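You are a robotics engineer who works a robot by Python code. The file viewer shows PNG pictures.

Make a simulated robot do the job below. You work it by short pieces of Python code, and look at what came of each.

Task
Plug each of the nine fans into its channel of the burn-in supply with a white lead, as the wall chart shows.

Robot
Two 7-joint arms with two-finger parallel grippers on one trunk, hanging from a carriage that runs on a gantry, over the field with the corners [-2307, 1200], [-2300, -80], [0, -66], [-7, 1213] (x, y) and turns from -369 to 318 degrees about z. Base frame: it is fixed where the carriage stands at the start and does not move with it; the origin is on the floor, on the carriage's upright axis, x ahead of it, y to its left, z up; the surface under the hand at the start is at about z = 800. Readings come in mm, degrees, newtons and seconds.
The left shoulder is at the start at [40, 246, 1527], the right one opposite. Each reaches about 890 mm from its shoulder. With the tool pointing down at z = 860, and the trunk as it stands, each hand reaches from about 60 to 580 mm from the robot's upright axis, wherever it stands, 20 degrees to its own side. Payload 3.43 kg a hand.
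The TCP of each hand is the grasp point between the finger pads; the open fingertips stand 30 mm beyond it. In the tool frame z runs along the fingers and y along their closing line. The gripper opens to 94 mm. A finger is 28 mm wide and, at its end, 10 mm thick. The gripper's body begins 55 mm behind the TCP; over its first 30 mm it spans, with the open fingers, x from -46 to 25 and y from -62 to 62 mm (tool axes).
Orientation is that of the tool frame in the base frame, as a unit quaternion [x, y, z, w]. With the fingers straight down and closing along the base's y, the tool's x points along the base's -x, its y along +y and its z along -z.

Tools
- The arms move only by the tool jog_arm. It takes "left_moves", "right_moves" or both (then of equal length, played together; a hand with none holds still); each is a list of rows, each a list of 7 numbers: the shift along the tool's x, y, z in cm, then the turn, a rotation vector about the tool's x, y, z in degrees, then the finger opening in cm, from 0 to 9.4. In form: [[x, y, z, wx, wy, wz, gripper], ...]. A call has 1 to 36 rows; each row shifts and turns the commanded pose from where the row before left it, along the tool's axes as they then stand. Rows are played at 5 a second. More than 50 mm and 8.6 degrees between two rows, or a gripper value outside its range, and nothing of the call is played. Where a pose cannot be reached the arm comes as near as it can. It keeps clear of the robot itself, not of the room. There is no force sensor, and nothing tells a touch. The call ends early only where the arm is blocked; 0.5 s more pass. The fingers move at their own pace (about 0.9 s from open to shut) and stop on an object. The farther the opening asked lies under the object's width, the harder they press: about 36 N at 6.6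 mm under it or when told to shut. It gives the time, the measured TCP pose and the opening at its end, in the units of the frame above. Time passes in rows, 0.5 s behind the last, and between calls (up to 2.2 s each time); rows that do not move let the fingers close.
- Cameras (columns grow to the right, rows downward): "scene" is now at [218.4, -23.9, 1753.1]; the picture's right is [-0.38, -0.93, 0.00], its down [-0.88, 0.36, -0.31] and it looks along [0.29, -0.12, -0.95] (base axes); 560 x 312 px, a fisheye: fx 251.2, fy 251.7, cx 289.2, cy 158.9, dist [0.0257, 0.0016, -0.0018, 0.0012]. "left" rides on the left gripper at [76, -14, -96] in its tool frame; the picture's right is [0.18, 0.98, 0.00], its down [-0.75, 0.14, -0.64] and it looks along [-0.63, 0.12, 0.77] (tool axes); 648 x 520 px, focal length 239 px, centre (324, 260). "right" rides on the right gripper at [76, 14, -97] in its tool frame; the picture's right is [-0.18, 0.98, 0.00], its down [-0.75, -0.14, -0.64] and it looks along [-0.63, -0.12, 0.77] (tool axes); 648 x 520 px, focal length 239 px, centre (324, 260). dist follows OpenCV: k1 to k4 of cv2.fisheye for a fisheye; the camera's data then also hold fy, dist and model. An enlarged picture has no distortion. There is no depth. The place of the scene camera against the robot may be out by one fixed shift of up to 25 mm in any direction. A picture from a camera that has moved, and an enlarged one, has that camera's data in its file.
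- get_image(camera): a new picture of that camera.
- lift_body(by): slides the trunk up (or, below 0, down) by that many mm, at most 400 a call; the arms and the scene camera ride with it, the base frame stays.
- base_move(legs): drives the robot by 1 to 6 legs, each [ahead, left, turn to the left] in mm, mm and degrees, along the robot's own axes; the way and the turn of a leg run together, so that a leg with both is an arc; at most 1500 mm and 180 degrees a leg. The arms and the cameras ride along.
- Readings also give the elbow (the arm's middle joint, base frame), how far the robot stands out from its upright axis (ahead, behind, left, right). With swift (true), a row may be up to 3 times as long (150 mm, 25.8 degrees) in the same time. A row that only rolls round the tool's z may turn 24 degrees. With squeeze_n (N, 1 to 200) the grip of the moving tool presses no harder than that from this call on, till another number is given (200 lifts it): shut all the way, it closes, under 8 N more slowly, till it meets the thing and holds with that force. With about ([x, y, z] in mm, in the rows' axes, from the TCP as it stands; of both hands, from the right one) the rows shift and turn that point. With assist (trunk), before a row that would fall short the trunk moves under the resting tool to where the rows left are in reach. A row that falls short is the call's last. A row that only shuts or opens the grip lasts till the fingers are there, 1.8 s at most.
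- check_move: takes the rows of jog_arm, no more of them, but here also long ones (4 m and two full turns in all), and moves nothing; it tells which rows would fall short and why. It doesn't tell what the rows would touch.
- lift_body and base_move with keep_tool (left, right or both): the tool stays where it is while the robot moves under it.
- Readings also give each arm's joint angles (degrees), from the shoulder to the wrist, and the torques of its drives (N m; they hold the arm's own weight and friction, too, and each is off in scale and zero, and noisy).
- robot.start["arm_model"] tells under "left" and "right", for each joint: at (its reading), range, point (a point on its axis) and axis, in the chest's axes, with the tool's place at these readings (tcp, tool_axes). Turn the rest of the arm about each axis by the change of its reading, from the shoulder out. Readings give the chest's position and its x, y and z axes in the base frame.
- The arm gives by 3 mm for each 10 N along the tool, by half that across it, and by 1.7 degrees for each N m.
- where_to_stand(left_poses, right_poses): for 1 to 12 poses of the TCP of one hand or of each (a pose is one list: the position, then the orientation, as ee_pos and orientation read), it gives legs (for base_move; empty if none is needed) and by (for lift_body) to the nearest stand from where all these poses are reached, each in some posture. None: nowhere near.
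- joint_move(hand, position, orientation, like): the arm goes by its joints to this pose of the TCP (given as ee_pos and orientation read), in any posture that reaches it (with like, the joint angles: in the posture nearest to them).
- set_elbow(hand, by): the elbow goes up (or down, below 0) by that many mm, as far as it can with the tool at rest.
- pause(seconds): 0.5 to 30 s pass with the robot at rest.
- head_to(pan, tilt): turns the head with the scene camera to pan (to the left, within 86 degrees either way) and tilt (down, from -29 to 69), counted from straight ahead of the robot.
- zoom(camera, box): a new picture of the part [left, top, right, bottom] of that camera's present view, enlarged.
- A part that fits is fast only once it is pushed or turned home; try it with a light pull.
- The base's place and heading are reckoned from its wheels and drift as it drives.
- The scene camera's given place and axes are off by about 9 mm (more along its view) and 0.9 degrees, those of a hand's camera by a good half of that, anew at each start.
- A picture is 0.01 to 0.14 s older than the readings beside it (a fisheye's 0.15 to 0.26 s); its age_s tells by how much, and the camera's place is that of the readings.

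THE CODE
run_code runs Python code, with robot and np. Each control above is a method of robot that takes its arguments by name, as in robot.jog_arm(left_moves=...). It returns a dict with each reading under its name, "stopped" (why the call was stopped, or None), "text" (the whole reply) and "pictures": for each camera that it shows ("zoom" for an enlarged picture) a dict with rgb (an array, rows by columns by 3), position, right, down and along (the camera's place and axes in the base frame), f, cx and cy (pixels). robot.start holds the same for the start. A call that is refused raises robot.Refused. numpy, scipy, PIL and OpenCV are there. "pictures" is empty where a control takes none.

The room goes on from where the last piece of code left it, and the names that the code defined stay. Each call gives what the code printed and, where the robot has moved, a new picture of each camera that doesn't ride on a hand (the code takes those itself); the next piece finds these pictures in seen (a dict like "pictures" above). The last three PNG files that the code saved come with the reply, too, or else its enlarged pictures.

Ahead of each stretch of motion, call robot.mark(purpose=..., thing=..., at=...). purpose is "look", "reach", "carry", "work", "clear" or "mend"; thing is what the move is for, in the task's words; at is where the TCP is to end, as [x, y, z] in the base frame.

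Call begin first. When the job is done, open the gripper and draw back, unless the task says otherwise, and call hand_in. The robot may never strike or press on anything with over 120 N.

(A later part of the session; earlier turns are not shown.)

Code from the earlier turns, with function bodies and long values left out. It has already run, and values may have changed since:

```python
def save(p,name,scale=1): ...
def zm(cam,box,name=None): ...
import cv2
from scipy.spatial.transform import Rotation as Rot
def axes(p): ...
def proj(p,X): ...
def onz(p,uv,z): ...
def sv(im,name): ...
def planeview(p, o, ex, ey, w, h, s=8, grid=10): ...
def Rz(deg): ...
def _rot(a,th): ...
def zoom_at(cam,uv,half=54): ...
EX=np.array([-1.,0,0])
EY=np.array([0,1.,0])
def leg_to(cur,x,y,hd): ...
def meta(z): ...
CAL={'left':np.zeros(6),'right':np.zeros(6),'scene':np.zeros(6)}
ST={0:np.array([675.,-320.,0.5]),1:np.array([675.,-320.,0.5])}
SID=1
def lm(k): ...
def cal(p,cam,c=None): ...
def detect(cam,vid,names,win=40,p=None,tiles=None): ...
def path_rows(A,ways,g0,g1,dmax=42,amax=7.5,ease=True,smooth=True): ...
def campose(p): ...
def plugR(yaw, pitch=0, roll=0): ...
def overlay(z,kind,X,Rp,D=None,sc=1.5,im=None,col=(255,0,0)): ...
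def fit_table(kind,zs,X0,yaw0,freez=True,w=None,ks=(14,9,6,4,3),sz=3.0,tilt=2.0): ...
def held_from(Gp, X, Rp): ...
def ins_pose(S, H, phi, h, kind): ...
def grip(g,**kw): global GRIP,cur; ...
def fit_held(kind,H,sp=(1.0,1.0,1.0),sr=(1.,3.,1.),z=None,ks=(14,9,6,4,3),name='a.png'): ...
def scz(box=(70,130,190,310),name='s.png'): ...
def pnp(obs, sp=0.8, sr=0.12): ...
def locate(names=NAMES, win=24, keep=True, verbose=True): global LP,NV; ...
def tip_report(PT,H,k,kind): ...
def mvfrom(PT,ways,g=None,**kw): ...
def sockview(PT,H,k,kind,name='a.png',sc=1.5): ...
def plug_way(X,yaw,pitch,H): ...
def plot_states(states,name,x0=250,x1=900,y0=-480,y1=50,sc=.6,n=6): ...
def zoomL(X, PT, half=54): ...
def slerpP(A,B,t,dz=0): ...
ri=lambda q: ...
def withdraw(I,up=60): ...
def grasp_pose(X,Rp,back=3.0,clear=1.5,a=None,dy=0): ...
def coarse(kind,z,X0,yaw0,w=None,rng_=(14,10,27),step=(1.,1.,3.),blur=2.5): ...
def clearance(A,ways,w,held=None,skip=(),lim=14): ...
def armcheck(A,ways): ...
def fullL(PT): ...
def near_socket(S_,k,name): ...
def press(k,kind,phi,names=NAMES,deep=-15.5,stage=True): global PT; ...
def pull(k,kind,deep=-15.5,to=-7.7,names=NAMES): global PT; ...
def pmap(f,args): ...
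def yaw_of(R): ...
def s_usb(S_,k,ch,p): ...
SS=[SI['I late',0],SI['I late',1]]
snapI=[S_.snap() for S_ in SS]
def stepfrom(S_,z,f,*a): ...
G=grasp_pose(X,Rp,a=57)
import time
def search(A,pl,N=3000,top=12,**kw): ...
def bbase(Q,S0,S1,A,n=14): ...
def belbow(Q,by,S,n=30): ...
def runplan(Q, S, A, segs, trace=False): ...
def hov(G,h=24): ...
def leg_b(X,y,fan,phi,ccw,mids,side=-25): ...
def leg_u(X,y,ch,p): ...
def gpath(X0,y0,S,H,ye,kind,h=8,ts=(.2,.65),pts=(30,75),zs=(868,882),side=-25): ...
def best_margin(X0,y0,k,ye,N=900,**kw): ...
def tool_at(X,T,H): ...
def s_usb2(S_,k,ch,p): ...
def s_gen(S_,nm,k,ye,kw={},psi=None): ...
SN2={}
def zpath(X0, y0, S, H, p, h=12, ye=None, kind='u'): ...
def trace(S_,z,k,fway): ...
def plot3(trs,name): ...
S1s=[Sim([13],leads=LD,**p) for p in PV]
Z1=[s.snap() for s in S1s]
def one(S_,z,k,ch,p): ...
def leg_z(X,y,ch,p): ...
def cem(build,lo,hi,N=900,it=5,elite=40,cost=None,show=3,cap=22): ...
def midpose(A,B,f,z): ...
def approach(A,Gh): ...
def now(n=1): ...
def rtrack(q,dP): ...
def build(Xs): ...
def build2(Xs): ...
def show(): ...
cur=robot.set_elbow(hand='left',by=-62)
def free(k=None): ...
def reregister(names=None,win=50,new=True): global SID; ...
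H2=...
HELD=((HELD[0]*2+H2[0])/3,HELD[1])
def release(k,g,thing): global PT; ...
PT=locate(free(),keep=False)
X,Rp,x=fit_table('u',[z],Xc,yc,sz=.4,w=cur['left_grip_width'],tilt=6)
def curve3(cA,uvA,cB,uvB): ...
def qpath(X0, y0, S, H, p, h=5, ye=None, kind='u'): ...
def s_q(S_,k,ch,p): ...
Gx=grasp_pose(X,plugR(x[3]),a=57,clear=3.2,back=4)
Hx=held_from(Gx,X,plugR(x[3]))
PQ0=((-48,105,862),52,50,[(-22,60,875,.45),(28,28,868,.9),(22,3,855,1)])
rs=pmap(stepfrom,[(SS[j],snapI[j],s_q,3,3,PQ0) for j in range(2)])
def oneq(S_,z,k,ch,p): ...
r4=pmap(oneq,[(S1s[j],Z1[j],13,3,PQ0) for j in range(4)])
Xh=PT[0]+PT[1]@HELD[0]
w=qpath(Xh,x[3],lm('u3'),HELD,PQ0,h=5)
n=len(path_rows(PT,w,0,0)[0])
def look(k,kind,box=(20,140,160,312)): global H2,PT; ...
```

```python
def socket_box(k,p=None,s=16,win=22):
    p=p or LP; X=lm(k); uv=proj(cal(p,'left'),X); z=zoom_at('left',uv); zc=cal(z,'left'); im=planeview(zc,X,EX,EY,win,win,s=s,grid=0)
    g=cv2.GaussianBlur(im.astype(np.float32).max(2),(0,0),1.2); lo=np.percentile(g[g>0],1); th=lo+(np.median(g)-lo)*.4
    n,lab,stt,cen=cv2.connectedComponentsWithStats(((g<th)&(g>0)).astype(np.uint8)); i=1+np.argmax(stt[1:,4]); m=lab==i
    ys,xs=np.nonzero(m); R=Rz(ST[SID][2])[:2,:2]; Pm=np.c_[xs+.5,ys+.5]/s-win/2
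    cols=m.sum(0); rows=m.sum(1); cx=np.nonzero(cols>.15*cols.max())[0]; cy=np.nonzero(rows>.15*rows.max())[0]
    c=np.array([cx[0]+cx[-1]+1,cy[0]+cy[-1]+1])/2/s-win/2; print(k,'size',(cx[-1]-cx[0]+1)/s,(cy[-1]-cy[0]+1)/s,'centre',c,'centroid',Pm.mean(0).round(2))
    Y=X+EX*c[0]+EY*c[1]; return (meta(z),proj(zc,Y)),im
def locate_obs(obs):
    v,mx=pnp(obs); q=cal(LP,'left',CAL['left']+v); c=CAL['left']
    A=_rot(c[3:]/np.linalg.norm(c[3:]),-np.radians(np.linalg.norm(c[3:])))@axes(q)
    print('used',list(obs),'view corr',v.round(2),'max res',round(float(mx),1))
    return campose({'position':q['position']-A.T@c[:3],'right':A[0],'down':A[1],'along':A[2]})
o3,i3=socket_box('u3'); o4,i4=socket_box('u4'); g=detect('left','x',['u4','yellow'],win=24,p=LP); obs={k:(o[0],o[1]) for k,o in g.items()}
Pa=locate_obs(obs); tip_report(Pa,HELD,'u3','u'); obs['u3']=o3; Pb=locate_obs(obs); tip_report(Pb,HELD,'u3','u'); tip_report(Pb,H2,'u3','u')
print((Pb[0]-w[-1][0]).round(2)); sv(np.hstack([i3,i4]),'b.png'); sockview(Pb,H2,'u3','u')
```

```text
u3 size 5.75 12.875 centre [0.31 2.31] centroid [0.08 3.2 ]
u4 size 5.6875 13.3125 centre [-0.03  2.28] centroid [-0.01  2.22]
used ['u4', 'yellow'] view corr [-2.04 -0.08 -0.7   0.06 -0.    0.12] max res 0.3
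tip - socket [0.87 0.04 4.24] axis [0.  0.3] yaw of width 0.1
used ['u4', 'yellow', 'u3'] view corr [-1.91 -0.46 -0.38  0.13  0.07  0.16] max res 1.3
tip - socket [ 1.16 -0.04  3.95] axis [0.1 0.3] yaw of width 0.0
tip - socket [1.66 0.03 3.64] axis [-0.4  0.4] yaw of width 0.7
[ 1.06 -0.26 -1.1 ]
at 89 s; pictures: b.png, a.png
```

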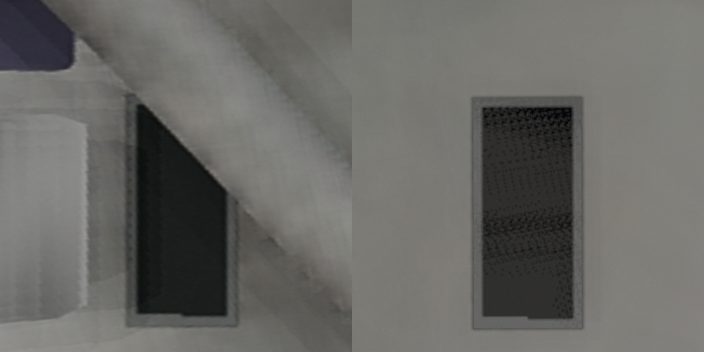

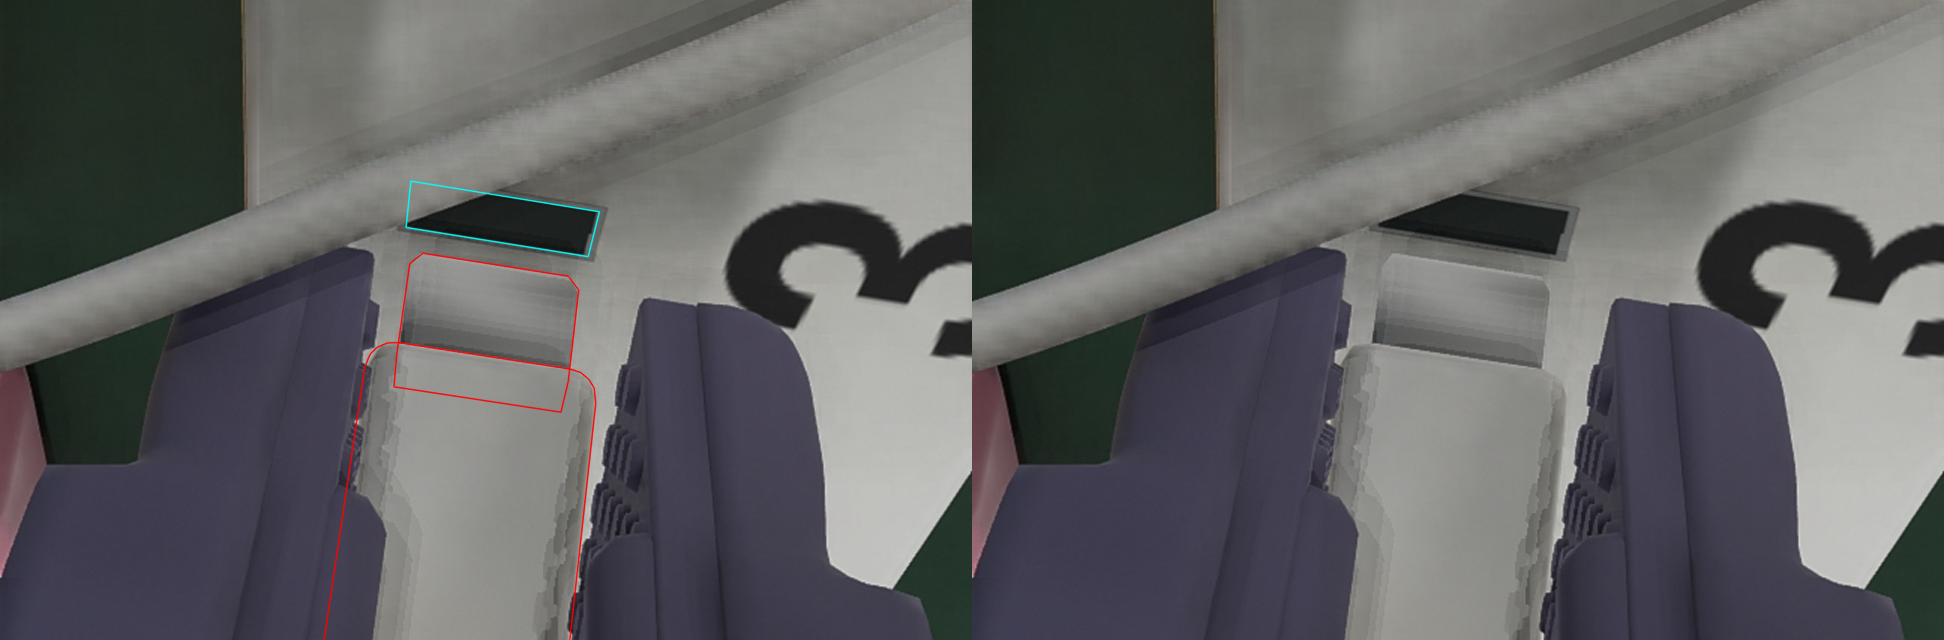

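```python
PT=Pb; HELD=((HELD[0]+H2[0])/2,slerpP(HELD,H2,.5)[1]); e=press('u3','u',0,stage=True)
```

```text
t 89.7 stop None read [505.5, -316.8, 884.4] grip 14.5 q [35, 33, -5, 43, 1, -71, 74] chest 1340.8
seen ['u4', 'yellow'] view corr [-2.2  -0.39  0.25 -0.04  0.04  0.01] max res 0.2
tip - socket [-0.53 -0.36 -2.45] axis [-0.2 -0.1] yaw of width 0.0
NOT ENTERED
at 90 s; pictures: scene, a.png
```

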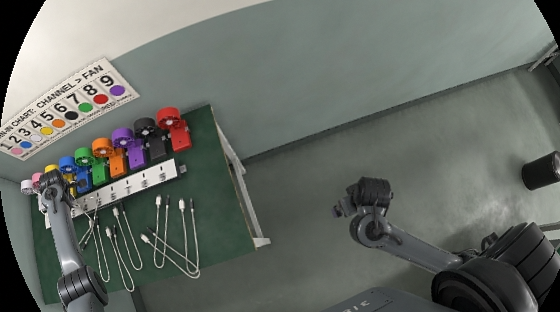

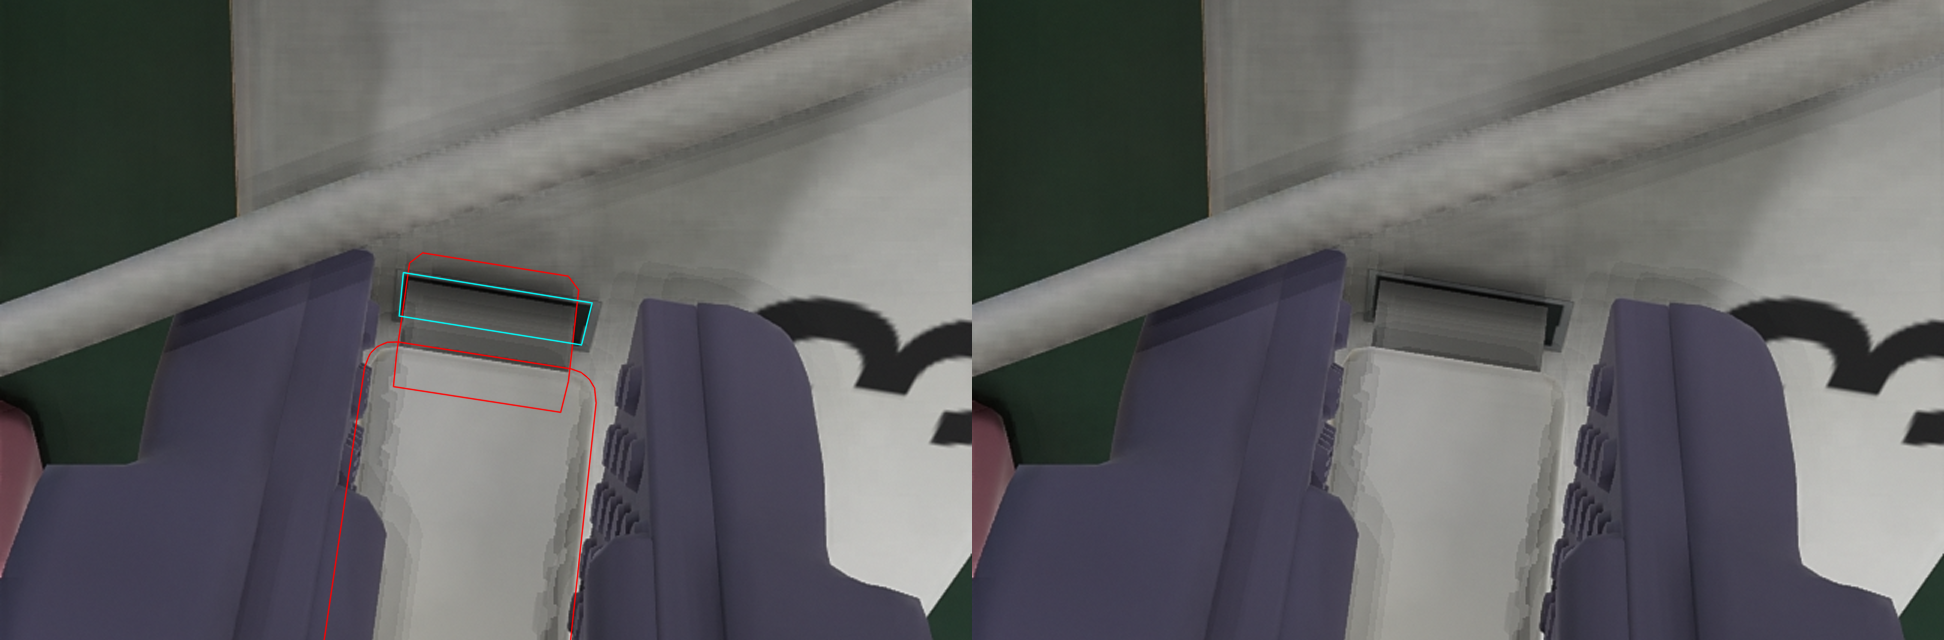

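```python
I=lambda h:ins_pose(lm('u3'),HELD,0,h,'u')
mvfrom(I(-5),[I(-15.5)],dmax=4,ease=False); print(cur['left_joint torques']); PT=locate(free('u3'),keep=False); e=tip_report(PT,HELD,'u3','u'); sockview(PT,HELD,'u3','u')
H3=fit_held('u',HELD,sp=(.5,.5,.5),name='b.png'); tip_report(PT,H3,'u3','u')
```

```text
t 90.5 stop None read [504.5, -316.8, 877.5] grip 14.5 q [36, 33, -6, 41, 2, -69, 74] chest 1340.8
[15.02, 5.92, 4.01, 2.75, -0.12, 1.18, -0.2]
seen ['u4', 'yellow'] view corr [-1.87  0.92  0.31  0.05  0.05  0.04] max res 0.1
tip - socket [-0.36 -0.22 -9.42] axis [0. 0.] yaw of width 0.2
held shift(d,w,u) [0.15 0.04 0.29] turn [-0.08 -7.88  0.27] sd [0.15 0.08 0.33 1.13 1.16 0.53] med 0.06 n 89 X [-2.26 -0.12 45.58] tilt 50.4
tip - socket [-1.87 -0.32 -9.49] axis [-7.8 -0.3] yaw of width 0.3
at 90 s; pictures: scene, a.png, b.png
```

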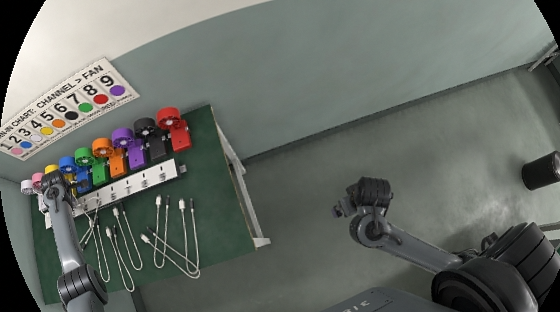

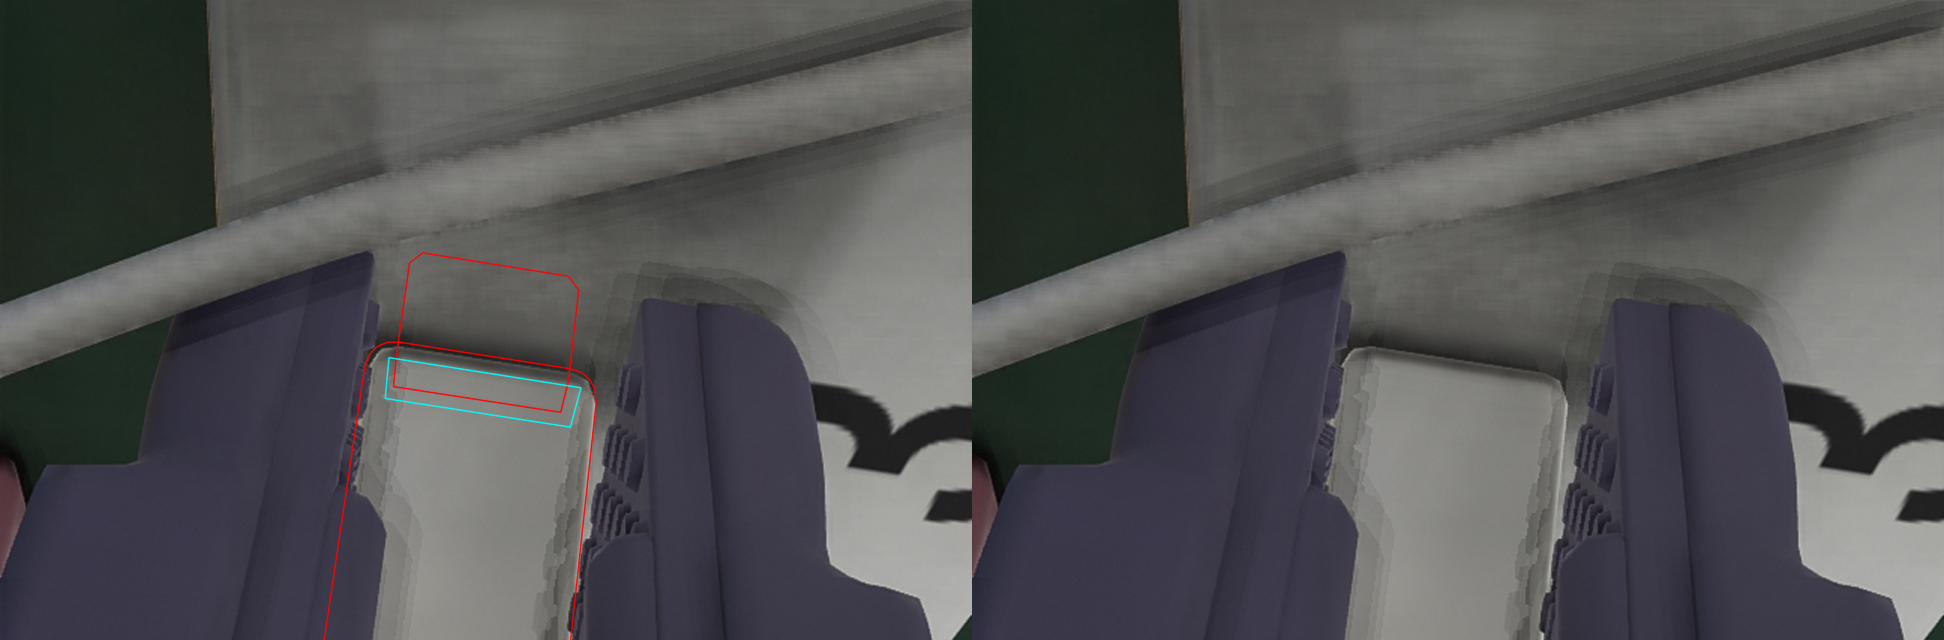

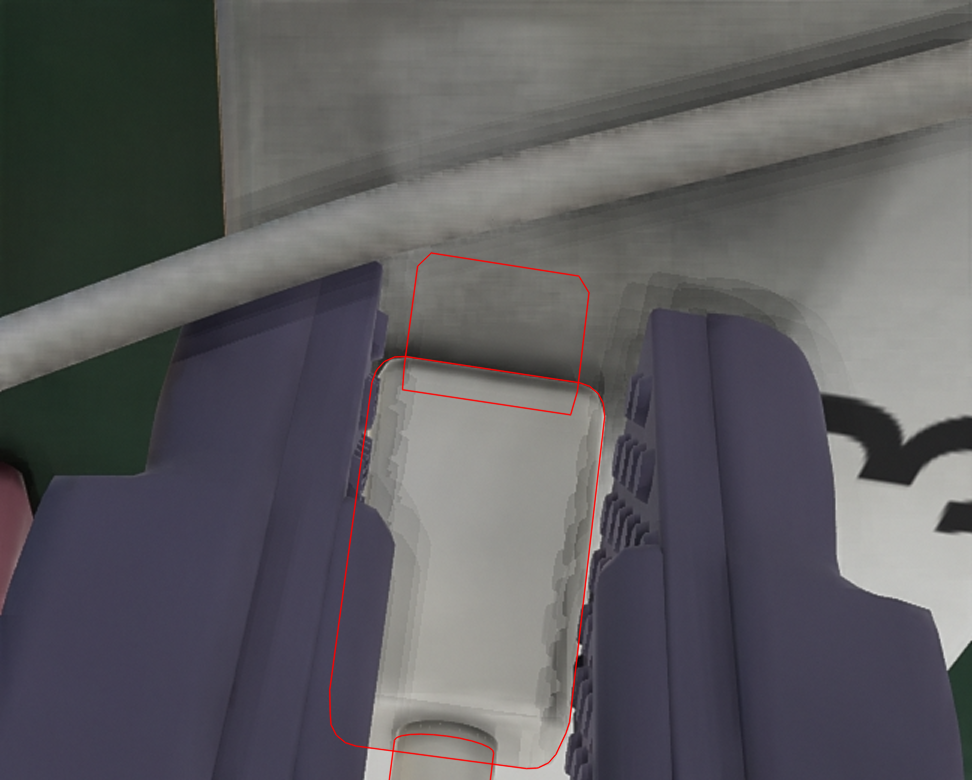

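```python
e=pull('u3','u'); z=sockview(PT,HELD,'u3','u')
```

```text
t 91.2 stop None read [504.7, -316.5, 877.8] grip 14.5 torq [21.67, 10.15, 5.0, 6.03, 0.75, -0.06, -0.18]
seen ['u4', 'yellow'] view corr [-2.1  -0.65 -0.49  0.01  0.01  0.07] max res 0.2
tip - socket [-0.13 -0.26 -9.61] axis [-0.3 -0.2] yaw of width -0.2
at 91 s; pictures: scene, a.png
```

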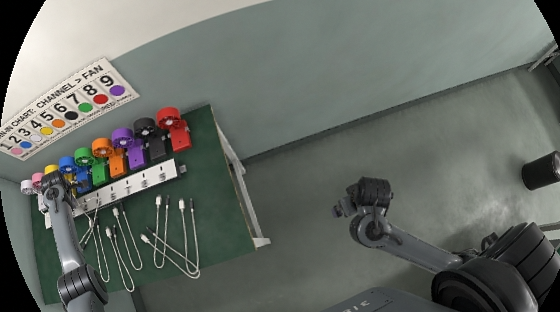

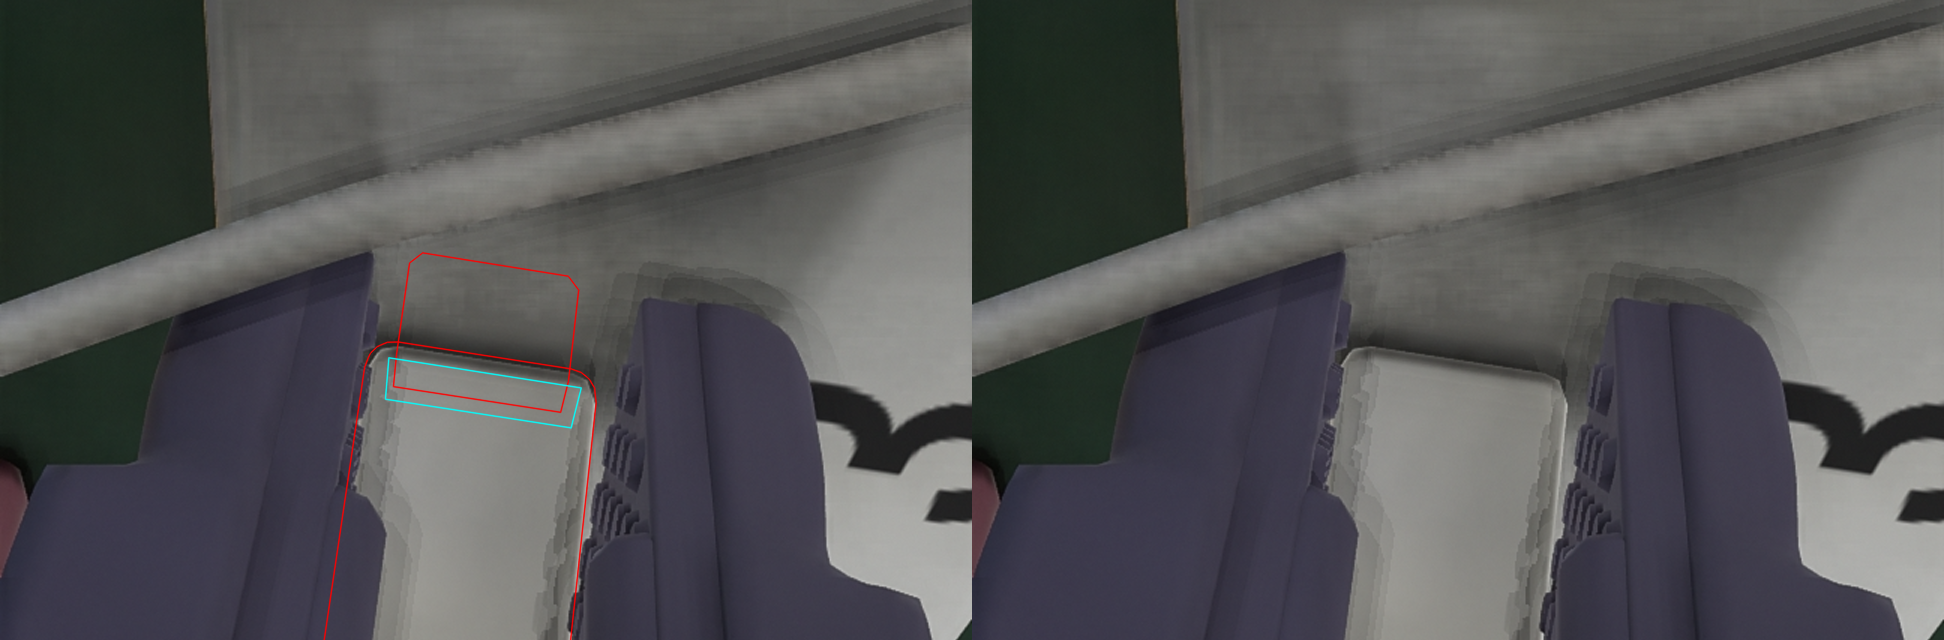

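```python
z=zm('scene',[55,200,115,260]); save(z,'s.png',1.5)
t0=time.time(); st={}; base=[rs[j][2] for j in range(2)]
def chain(S_,z,steps):
    out=[]
    for a in steps:
        r=stepfrom(S_,z,*a); z=r[2]; out.append(r+([ (k,min(near_socket(S_,j,k) for j in S_.ks)) for k in ('u2','white','yellow','u4')],))
    return out
for lab,steps in {'Ucw':[(s_gen,'u2','u2',-90),(s_gen,'b3','white',210)],'Uccw':[(s_gen,'u2','u2',270),(s_gen,'b3','white',210)],'B':[(s_gen,'b3','white',210),(s_gen,'u2','u2',270)]}.items():
    rr=pmap(chain,[(SS[j],base[j],steps) for j in range(2)])
    for j,o in enumerate(rr):
        for i,r in enumerate(o): print(lab,j,i,r[0],r[3],r[4]); st[lab+str(j)+str(i)]=r[1]; SN2[lab,j,i]=r[2]
print(time.time()-t0); plot_states(st,'a.png',n=4)
```

```text
Ucw 0 0 148.4 ['b3 [549, -137, 806] y117 p0 r0', 'u4 [475, -249, 805] y3 p0 r0', 'b4 [443, -248, 806] y-2 p0 r0'] [('u2', 99), ('white', 99), ('yellow', 99), ('u4', 77.0)]
Ucw 0 1 99 ['u4 [475, -249, 805] y3 p0 r0', 'b4 [443, -248, 806] y-2 p0 r0'] [('u2', 99), ('white', 99), ('yellow', 99), ('u4', 99)]
Ucw 1 0 113.8 ['b3 [553, -131, 807] y107 p0 r5', 'u4 [475, -249, 805] y3 p0 r0', 'b4 [443, -248, 806] y-3 p0 r0'] [('u2', 120.7), ('white', 99), ('yellow', 99), ('u4', 50.6)]
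Ucw 1 1 99 ['u4 [475, -249, 805] y4 p0 r0', 'b4 [451, -248, 806] y5 p0 r0'] [('u2', 21.2), ('white', 99), ('yellow', 83.0), ('u4', 99)]
Uccw 0 0 94.5 ['b3 [549, -137, 806] y117 p0 r0', 'u4 [475, -249, 805] y3 p0 r0', 'b4 [443, -248, 806] y-2 p0 r0'] [('u2', 60.9), ('white', 225.1), ('yellow', 85.2), ('u4', 58.8)]
Uccw 0 1 100.4 ['u4 [475, -249, 805] y3 p0 r0', 'b4 [443, -248, 806] y-2 p0 r0'] [('u2', 48.2), ('white', 98.5), ('yellow', 87.4), ('u4', 58.4)]
Uccw 1 0 72.4 ['b3 [553, -131, 807] y107 p0 r8', 'u4 [475, -249, 805] y3 p0 r0', 'b4 [443, -248, 806] y-3 p0 r0'] [('u2', 60.8), ('white', 226.1), ('yellow', 89.2), ('u4', 52.4)]
Uccw 1 1 107.7 ['u4 [475, -249, 805] y3 p0 r0', 'b4 [445, -248, 806] y0 p0 r0'] [('u2', 48.0), ('white', 98.6), ('yellow', 88.6), ('u4', 56.7)]
B 0 0 96.3 ['u2 [680, -155, 805] y97 p0 r0', 'u4 [475, -249, 805] y3 p0 r0', 'b4 [443, -248, 806] y-2 p0 r0'] [('u2', 49.9), ('white', 96.4), ('yellow', 89.8), ('u4', 39.9)]
B 0 1 56.5 ['u4 [475, -249, 805] y3 p0 r0', 'b4 [443, -248, 806] y-2 p0 r0'] [('u2', 49.9), ('white', 96.1), ('yellow', 89.8), ('u4', 53.7)]
B 1 0 102.6 ['u2 [681, -153, 805] y93 p0 r0', 'u4 [475, -249, 805] y3 p0 r0', 'b4 [443, -248, 806] y-2 p0 r0'] [('u2', 50.4), ('white', 95.9), ('yellow', 87.8), ('u4', 41.3)]
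B 1 1 56.4 ['u4 [475, -249, 805] y3 p0 r0', 'b4 [443, -248, 806] y-2 p0 r0'] [('u2', 50.2), ('white', 95.8), ('yellow', 87.4), ('u4', 54.8)]
91.28920435905457
at 91 s; pictures: s.png, a.png
```

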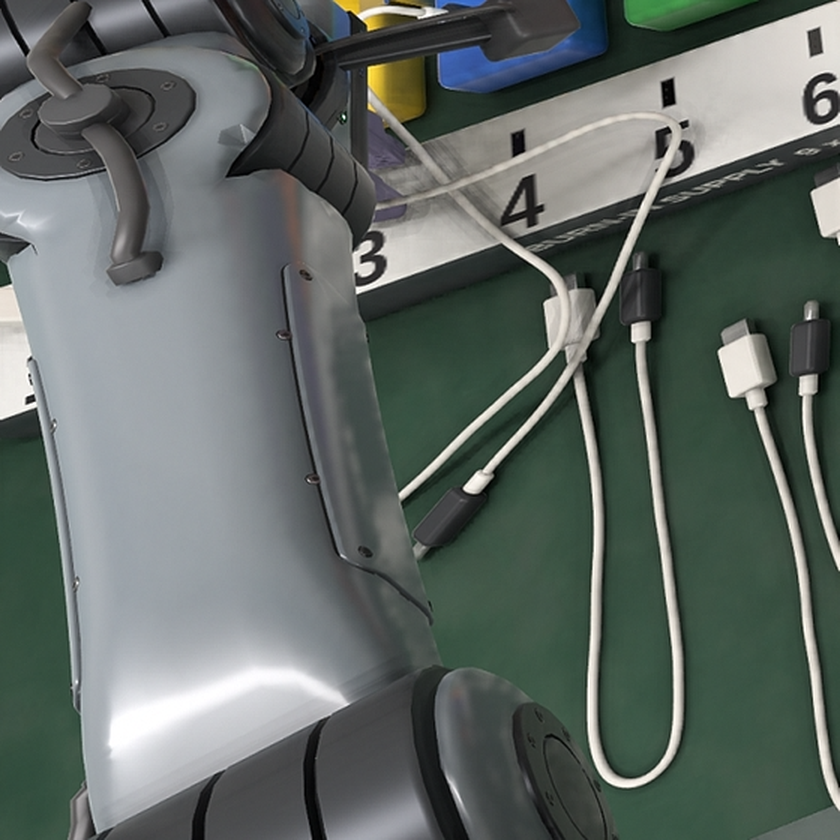

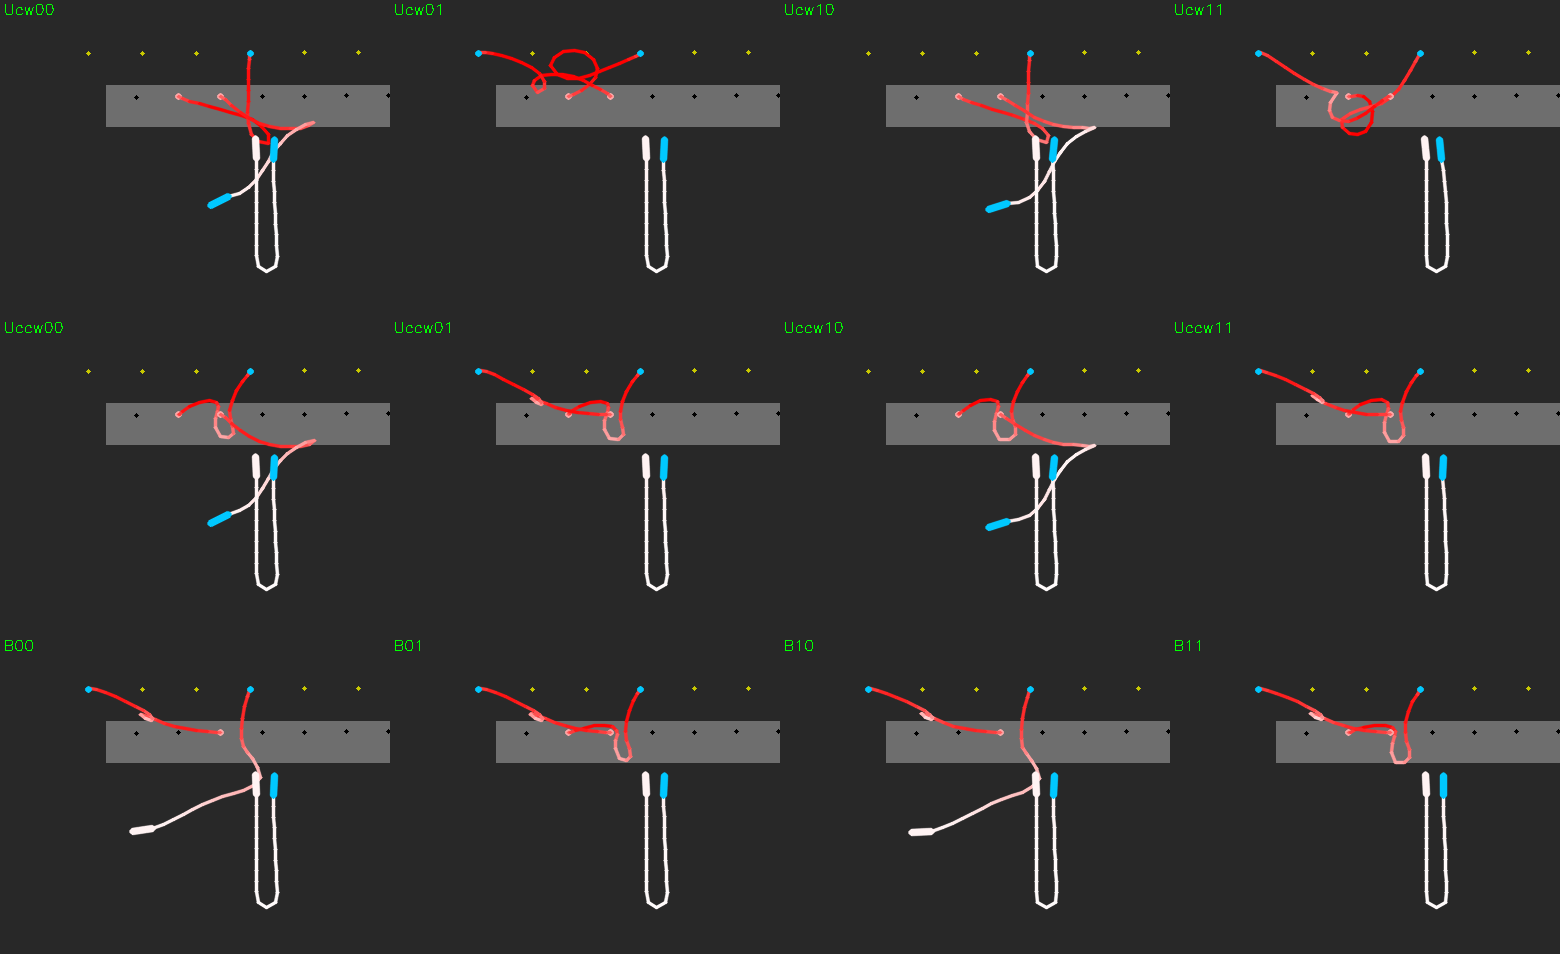

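```python
def rollmid(A,B,f,z,sgn):
    # orientation a share f of the way from A to B, rolling about the tool's z in the given sense
    za,zb=A[1][:,2],B[1][:,2]; c=np.cross(za,zb); sw=c/(np.linalg.norm(c)+1e-9)*np.arccos(np.clip(za@zb,-1,1))
    R1=Rot.from_rotvec(sw).as_matrix()@A[1]; D=R1.T@B[1]; r=np.arctan2(D[1,0],D[0,0])
    if sgn and np.sign(r)!=sgn: r+=sgn*2*np.pi
    return (np.r_[(A[0]*(1-f)+B[0]*f)[:2],z],Rot.from_rotvec(sw*f).as_matrix()@A[1]@Rz(np.degrees(r*f)))
def trans2(A,Gh,sgn,z=950): return [rollmid(A,Gh,.3,z,sgn),rollmid(A,Gh,.6,z-10,sgn)],[(rollmid(A,Gh,.9,Gh[0][2]+38,sgn)),Gh]
def leg_g(X,y,k,ye,**kw):
    kind='u' if k[0]=='u' else 'b'; X=np.array([X[0],X[1],805.7]); G=grasp_pose(X,plugR(y),a=57); H=held_from(G,X,plugR(y))
    return G,gpath(X,y,lm(k),H,ye,kind,**kw)+[plug_way(lm(k)+[0,0,-3],ye,90,H)]
GU2,cU2=leg_g((680,-158),92,'u2',270); GB3,cB3=leg_g((545,-150),120,'white',210)
W1=withdraw(PT,85); W2=withdraw(cU2[-1],85); t0=time.time()
for s1 in (1,-1):
  for s2 in (1,):
    a1,b1=trans2(W1,hov(GU2),s1); a2,b2=trans2(W2,hov(GB3),s2)
    def build(Xs):
        n=len(Xs); Q_,S_=now(n); return runplan(Q_,S_,PT,[('p',[W1]),('b',Xs[:,:4]),('e',Xs[:,4]),('p',a1+b1+[GU2]),('p',cU2),('p',[W2]+a2+b2+[GB3]),('p',cB3)],True)
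    print(s1,s2); xb,qs=cem(build,[-120,-60,-100,1280,-10],[0,250,-30,1500,200],N=500,it=4,show=3); print([ri(q) for q in qs])
print(time.time()-t0)
```

```text
1 1
[-93, -60, -81, 1389, 22] [29, 21, 99, 19, 16, 15, 17] end [36, 27, 82, 36, 4, -53, -68]
[-97, -53, -83, 1382, 26] [29, 21, 99, 15, 15, 15, 16] end [35, 29, 83, 37, 4, -54, -68]
[-98, -35, -83, 1378, 24] [29, 20, 99, 17, 14, 14, 14] end [34, 30, 77, 34, -2, -52, -58]
[[30, 35, 0, 62, -1, -86, 72], [-20, 28, 14, 115, 3, -92, 74], [-16, 38, -6, 111, 60, -94, 37], [-25, 65, -32, 81, 16, -62, -54], [-4, 15, 21, 87, 37, -67, 25], [-20, 50, -22, 90, -3, -96, -38], [36, 27, 82, 36, 4, -53, -68]]
-1 1
[-87, -30, -100, 1390, 98] [29, 21, -1, 4, -1, -1, -1] end [171, 104, 110, 40, 13, 16, 128]
[-88, -16, -100, 1392, 103] [29, 21, -1, 3, -1, -1, -1] end [171, 106, 114, 38, 8, 18, 124]
[-88, -30, -100, 1386, 75] [29, 21, -1, 3, -1, -1, -1] end [171, 103, 110, 41, 13, 16, 128]
[[30, 35, 0, 62, -1, -86, 72], [-34, 13, 39, 120, 5, -88, 68], [-33, 27, 19, 115, 76, -91, 19], [16, -3, 110, 82, 1, -18, 163], [155, 92, 145, 91, -37, -35, 173], [171, 117, 129, 80, -85, -58, 69], [171, 104, 110, 40, 13, 16, 128]]
32.99041700363159
at 91 s; pictures: none, as the robot has not moved
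```

```python
a1,b1=trans2(W1,hov(GU2),1); t0=time.time()
for s2 in (1,-1):
  a2,b2=trans2(W2,hov(GB3),s2)
  for where in (0,1):
    for zr in ((1340.8,1340.9),(1341,1480)):
        def build(Xs):
            n=len(Xs); Q_,S_=now(n); pre=[('p',[W1]),('b',Xs[:,:4]),('p',a1+b1+[GU2])] if where==0 else [('p',[W1]+a1[:1]),('b',Xs[:,:4]),('p',a1[1:]+b1+[GU2])]
            return runplan(Q_,S_,PT,pre+[('p',cU2),('p',[W2]+a2+b2+[GB3]),('p',cB3)],True)
        print(s2,where,zr); xb,qs=cem(build,[-160,-55,-100,zr[0]],[0,200,-40,zr[1]],N=200,it=4,show=1,elite=20)
print(time.time()-t0)
```

```text
1 0 (1340.8, 1340.9)
[-140, -55, -94, 1341] [29, 20, -1, -1, 17, 12] end [19, 44, 91, 31, -15, -56, -46]
1 0 (1341, 1480)
[-17, 11, -97, 1443] [29, 22, 14, 12, 9, 9] end [8, 28, 72, 42, -27, -41, -15]
1 1 (1340.8, 1340.9)
[-146, -54, -95, 1341] [28, 29, -1, 0, 16, 9] end [17, 48, 93, 24, -15, -53, -46]
1 1 (1341, 1480)
[-30, -55, -89, 1416] [28, 21, 7, 9, 6, 8] end [12, 22, 76, 54, -29, -51, -22]
-1 0 (1340.8, 1340.9)
[-97, -4, -98, 1341] [29, 17, -2, -3, -2, -5] end [60, 64, 148, 36, 43, -6, 173]
-1 0 (1341, 1480)
[-82, -51, -100, 1399] [29, 22, -2, -4, -2, -5] end [36, 62, 148, 31, 44, -18, 173]
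-1 1 (1340.8, 1340.9)
[-119, -55, -91, 1341] [28, 26, -2, -4, -2, -5] end [57, 62, 148, 29, 45, -5, 173]
-1 1 (1341, 1480)
[-84, -55, -100, 1398] [28, 11, -2, -4, -2, -5] end [36, 62, 148, 30, 44, -18, 173]
60.943081855773926
at 91 s; pictures: none, as the robot has not moved
```

```python
a2,b2=trans2(W2,hov(GB3),1)
for zr in ((1340.8,1340.9),(1360,1480)):
    def build(Xs):
        n=len(Xs); Q_,S_=now(n); Sa=np.c_[Xs[:,:3],S_[:,3]]
        return runplan(Q_,S_,PT,[('p',[W1]),('b',Sa),('b',Xs[:,:4]),('e',Xs[:,4]),('p',a1+b1+[GU2]),('p',cU2),('p',[W2]+a2+b2+[GB3]),('p',cB3)],True)
    xb,qs=cem(build,[-140,-45,-100,zr[0],0],[0,150,-45,zr[1],120],N=350,it=5,show=3,elite=25); print([ri(q) for q in qs])
```

```text
[-120, -44, -82, 1341, 53] [29, 17, 18, 99, 13, 13, 12, 12] end [44, 33, 84, 33, 17, -53, -82]
[-114, -33, -85, 1341, 52] [29, 17, 17, 99, 12, 12, 12, 12] end [41, 32, 85, 37, 15, -56, -79]
[-113, -26, -86, 1341, 52] [29, 17, 17, 99, 12, 12, 11, 12] end [41, 32, 85, 37, 15, -55, -79]
[[30, 35, 0, 62, -1, -86, 72], [-15, 25, 22, 116, 0, -97, 67], [-15, 25, 22, 116, 0, -97, 67], [-13, 44, -2, 112, 65, -102, 31], [-40, 61, -6, 86, 15, -61, -67], [2, 15, 26, 87, 49, -70, 7], [-25, 53, -15, 95, 16, -98, -58], [44, 33, 84, 33, 17, -53, -82]]
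[-83, -14, -89, 1406, 14] [29, 15, 16, 99, 16, 17, 15, 15] end [34, 33, 92, 30, 7, -48, -73]
[-84, -24, -87, 1401, 17] [29, 15, 16, 99, 17, 17, 15, 16] end [35, 31, 89, 33, 7, -49, -73]
[-81, -19, -86, 1406, 13] [29, 15, 15, 99, 19, 19, 15, 14] end [32, 31, 82, 30, -1, -48, -60]
[[30, 35, 0, 62, -1, -86, 72], [-21, 25, 24, 120, 4, -99, 71], [-23, 27, 18, 112, 5, -90, 77], [-18, 35, 0, 108, 64, -92, 35], [-30, 62, -27, 78, 13, -63, -48], [-3, 11, 30, 83, 40, -63, 21], [-24, 46, -18, 86, 8, -95, -44], [34, 33, 92, 30, 7, -48, -73]]
at 91 s; pictures: none, as the robot has not moved
```

```python
release('u3',2.6,'channel 3, let go of the flat plug and draw back')
W1=withdraw(PT,85); ok=mvfrom(PT,[W1]); PT=locate(free(),keep=False); save(LP,'l0.png',1.5)
robot.mark(purpose='reach',thing='flat plug of the second white lead',at=GU2[0].round(1).tolist())
print(leg_to(cur,-118,-46,-83),cur['robot x, y, heading'])
```

```text
t 92.0 grip 25.8 None
seen ['u4', 'yellow'] view corr [-1.59  0.17 -0.31  0.03  0.05  0.06] max res 0.1
t 93.3 stop None read [481.1, -317.0, 967.1] grip 25.8 q [30, 35, 0, 63, -4, -87, 75] chest 1341.0
seen ['u4', 'yellow'] view corr [-1.16 -0.97 -0.33 -0.08  0.03  0.04] max res 0.2
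[272.8427936751571, 47.531298901943686, 5.200000000000003] [-186.3, 222.3, -88.2]
at 93 s; pictures: scene, l0.png
```

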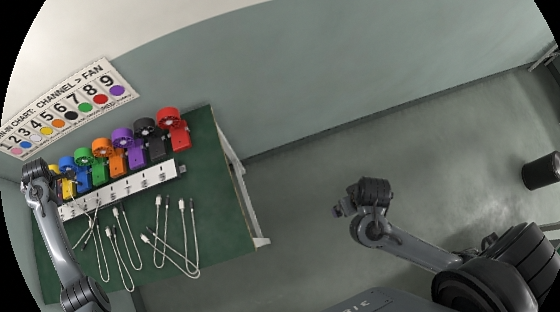

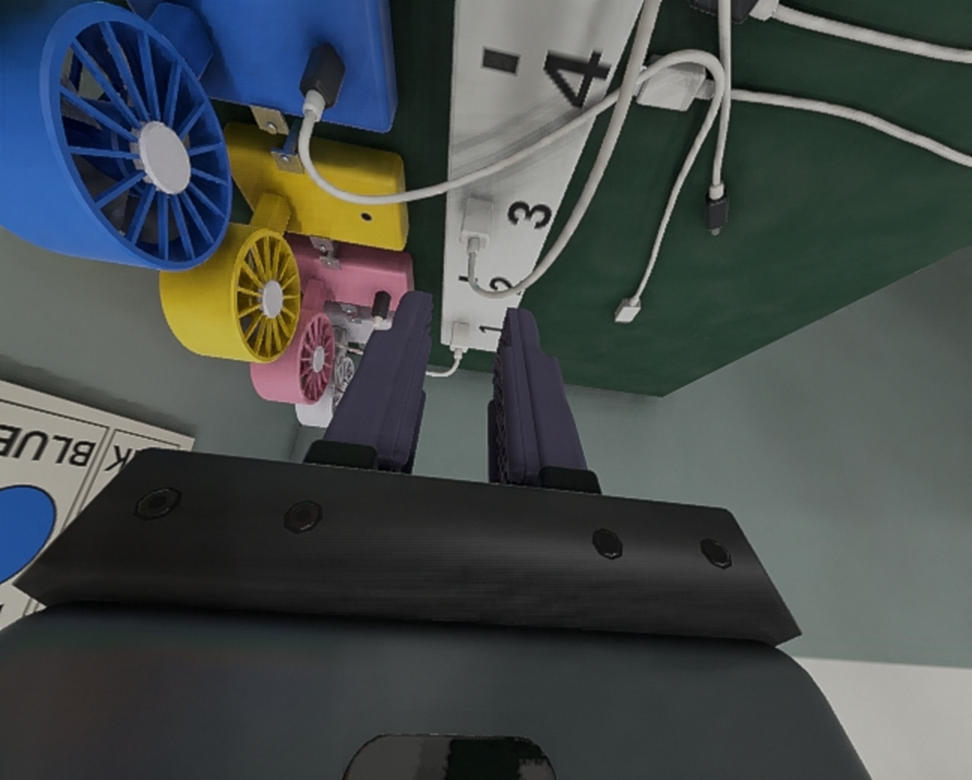

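```python
cF=fullL(PT); print('U2',onz(cF,np.array([626,318])/1.5,806),'cable',onz(cF,np.array([637,293])/1.5,805),'B3',onz(cF,np.array([715,228])/1.5,806),onz(cF,np.array([718,195])/1.5,806))
z=zoomL([670,-160,806],PT,54); Xc,yc=coarse('u',z,(680,-160),92); XU,RU,xU=fit_table('u',[z],Xc,yc,sz=.3); im1=overlay(z,'u',XU,RU)
z=zoomL([535,-155,806],PT,54); Xc,yc=coarse('b',z,(545,-150),120); XB,RB,xB=fit_table('b',[z],Xc,yc,sz=.3); sv(np.hstack([im1,overlay(z,'b',XB,RB)]),'a.png')
cur=robot.base_move(legs=[leg_to(cur,-122,-41,-83)],keep_tool='left'); show()
```

```text
U2 [ 668.23 -155.16  806.  ] cable [ 628.49 -166.08  805.  ] B3 [ 545.68 -156.67  806.  ] [ 522.19 -173.65  806.  ]
u plug [ 668.55 -158.48  805.55   99.22    0.24    0.2 ] table 800.03 med 0.05 n 71
b plug [ 542.49 -158.65  805.94  128.25   -0.     -0.23] table 799.86 med 0.04 n 93
t 99.5 None tcp [480.4, -314.9, 967.9] q [-16, 24, 25, 117, -5, -98, 71] st [-116.2  -41.3  -83.  1340.4] right [-324.1, -288.7, 844.6] elbow [273.1, 17.9, 1040.4]
at 99 s; pictures: scene, a.png
```

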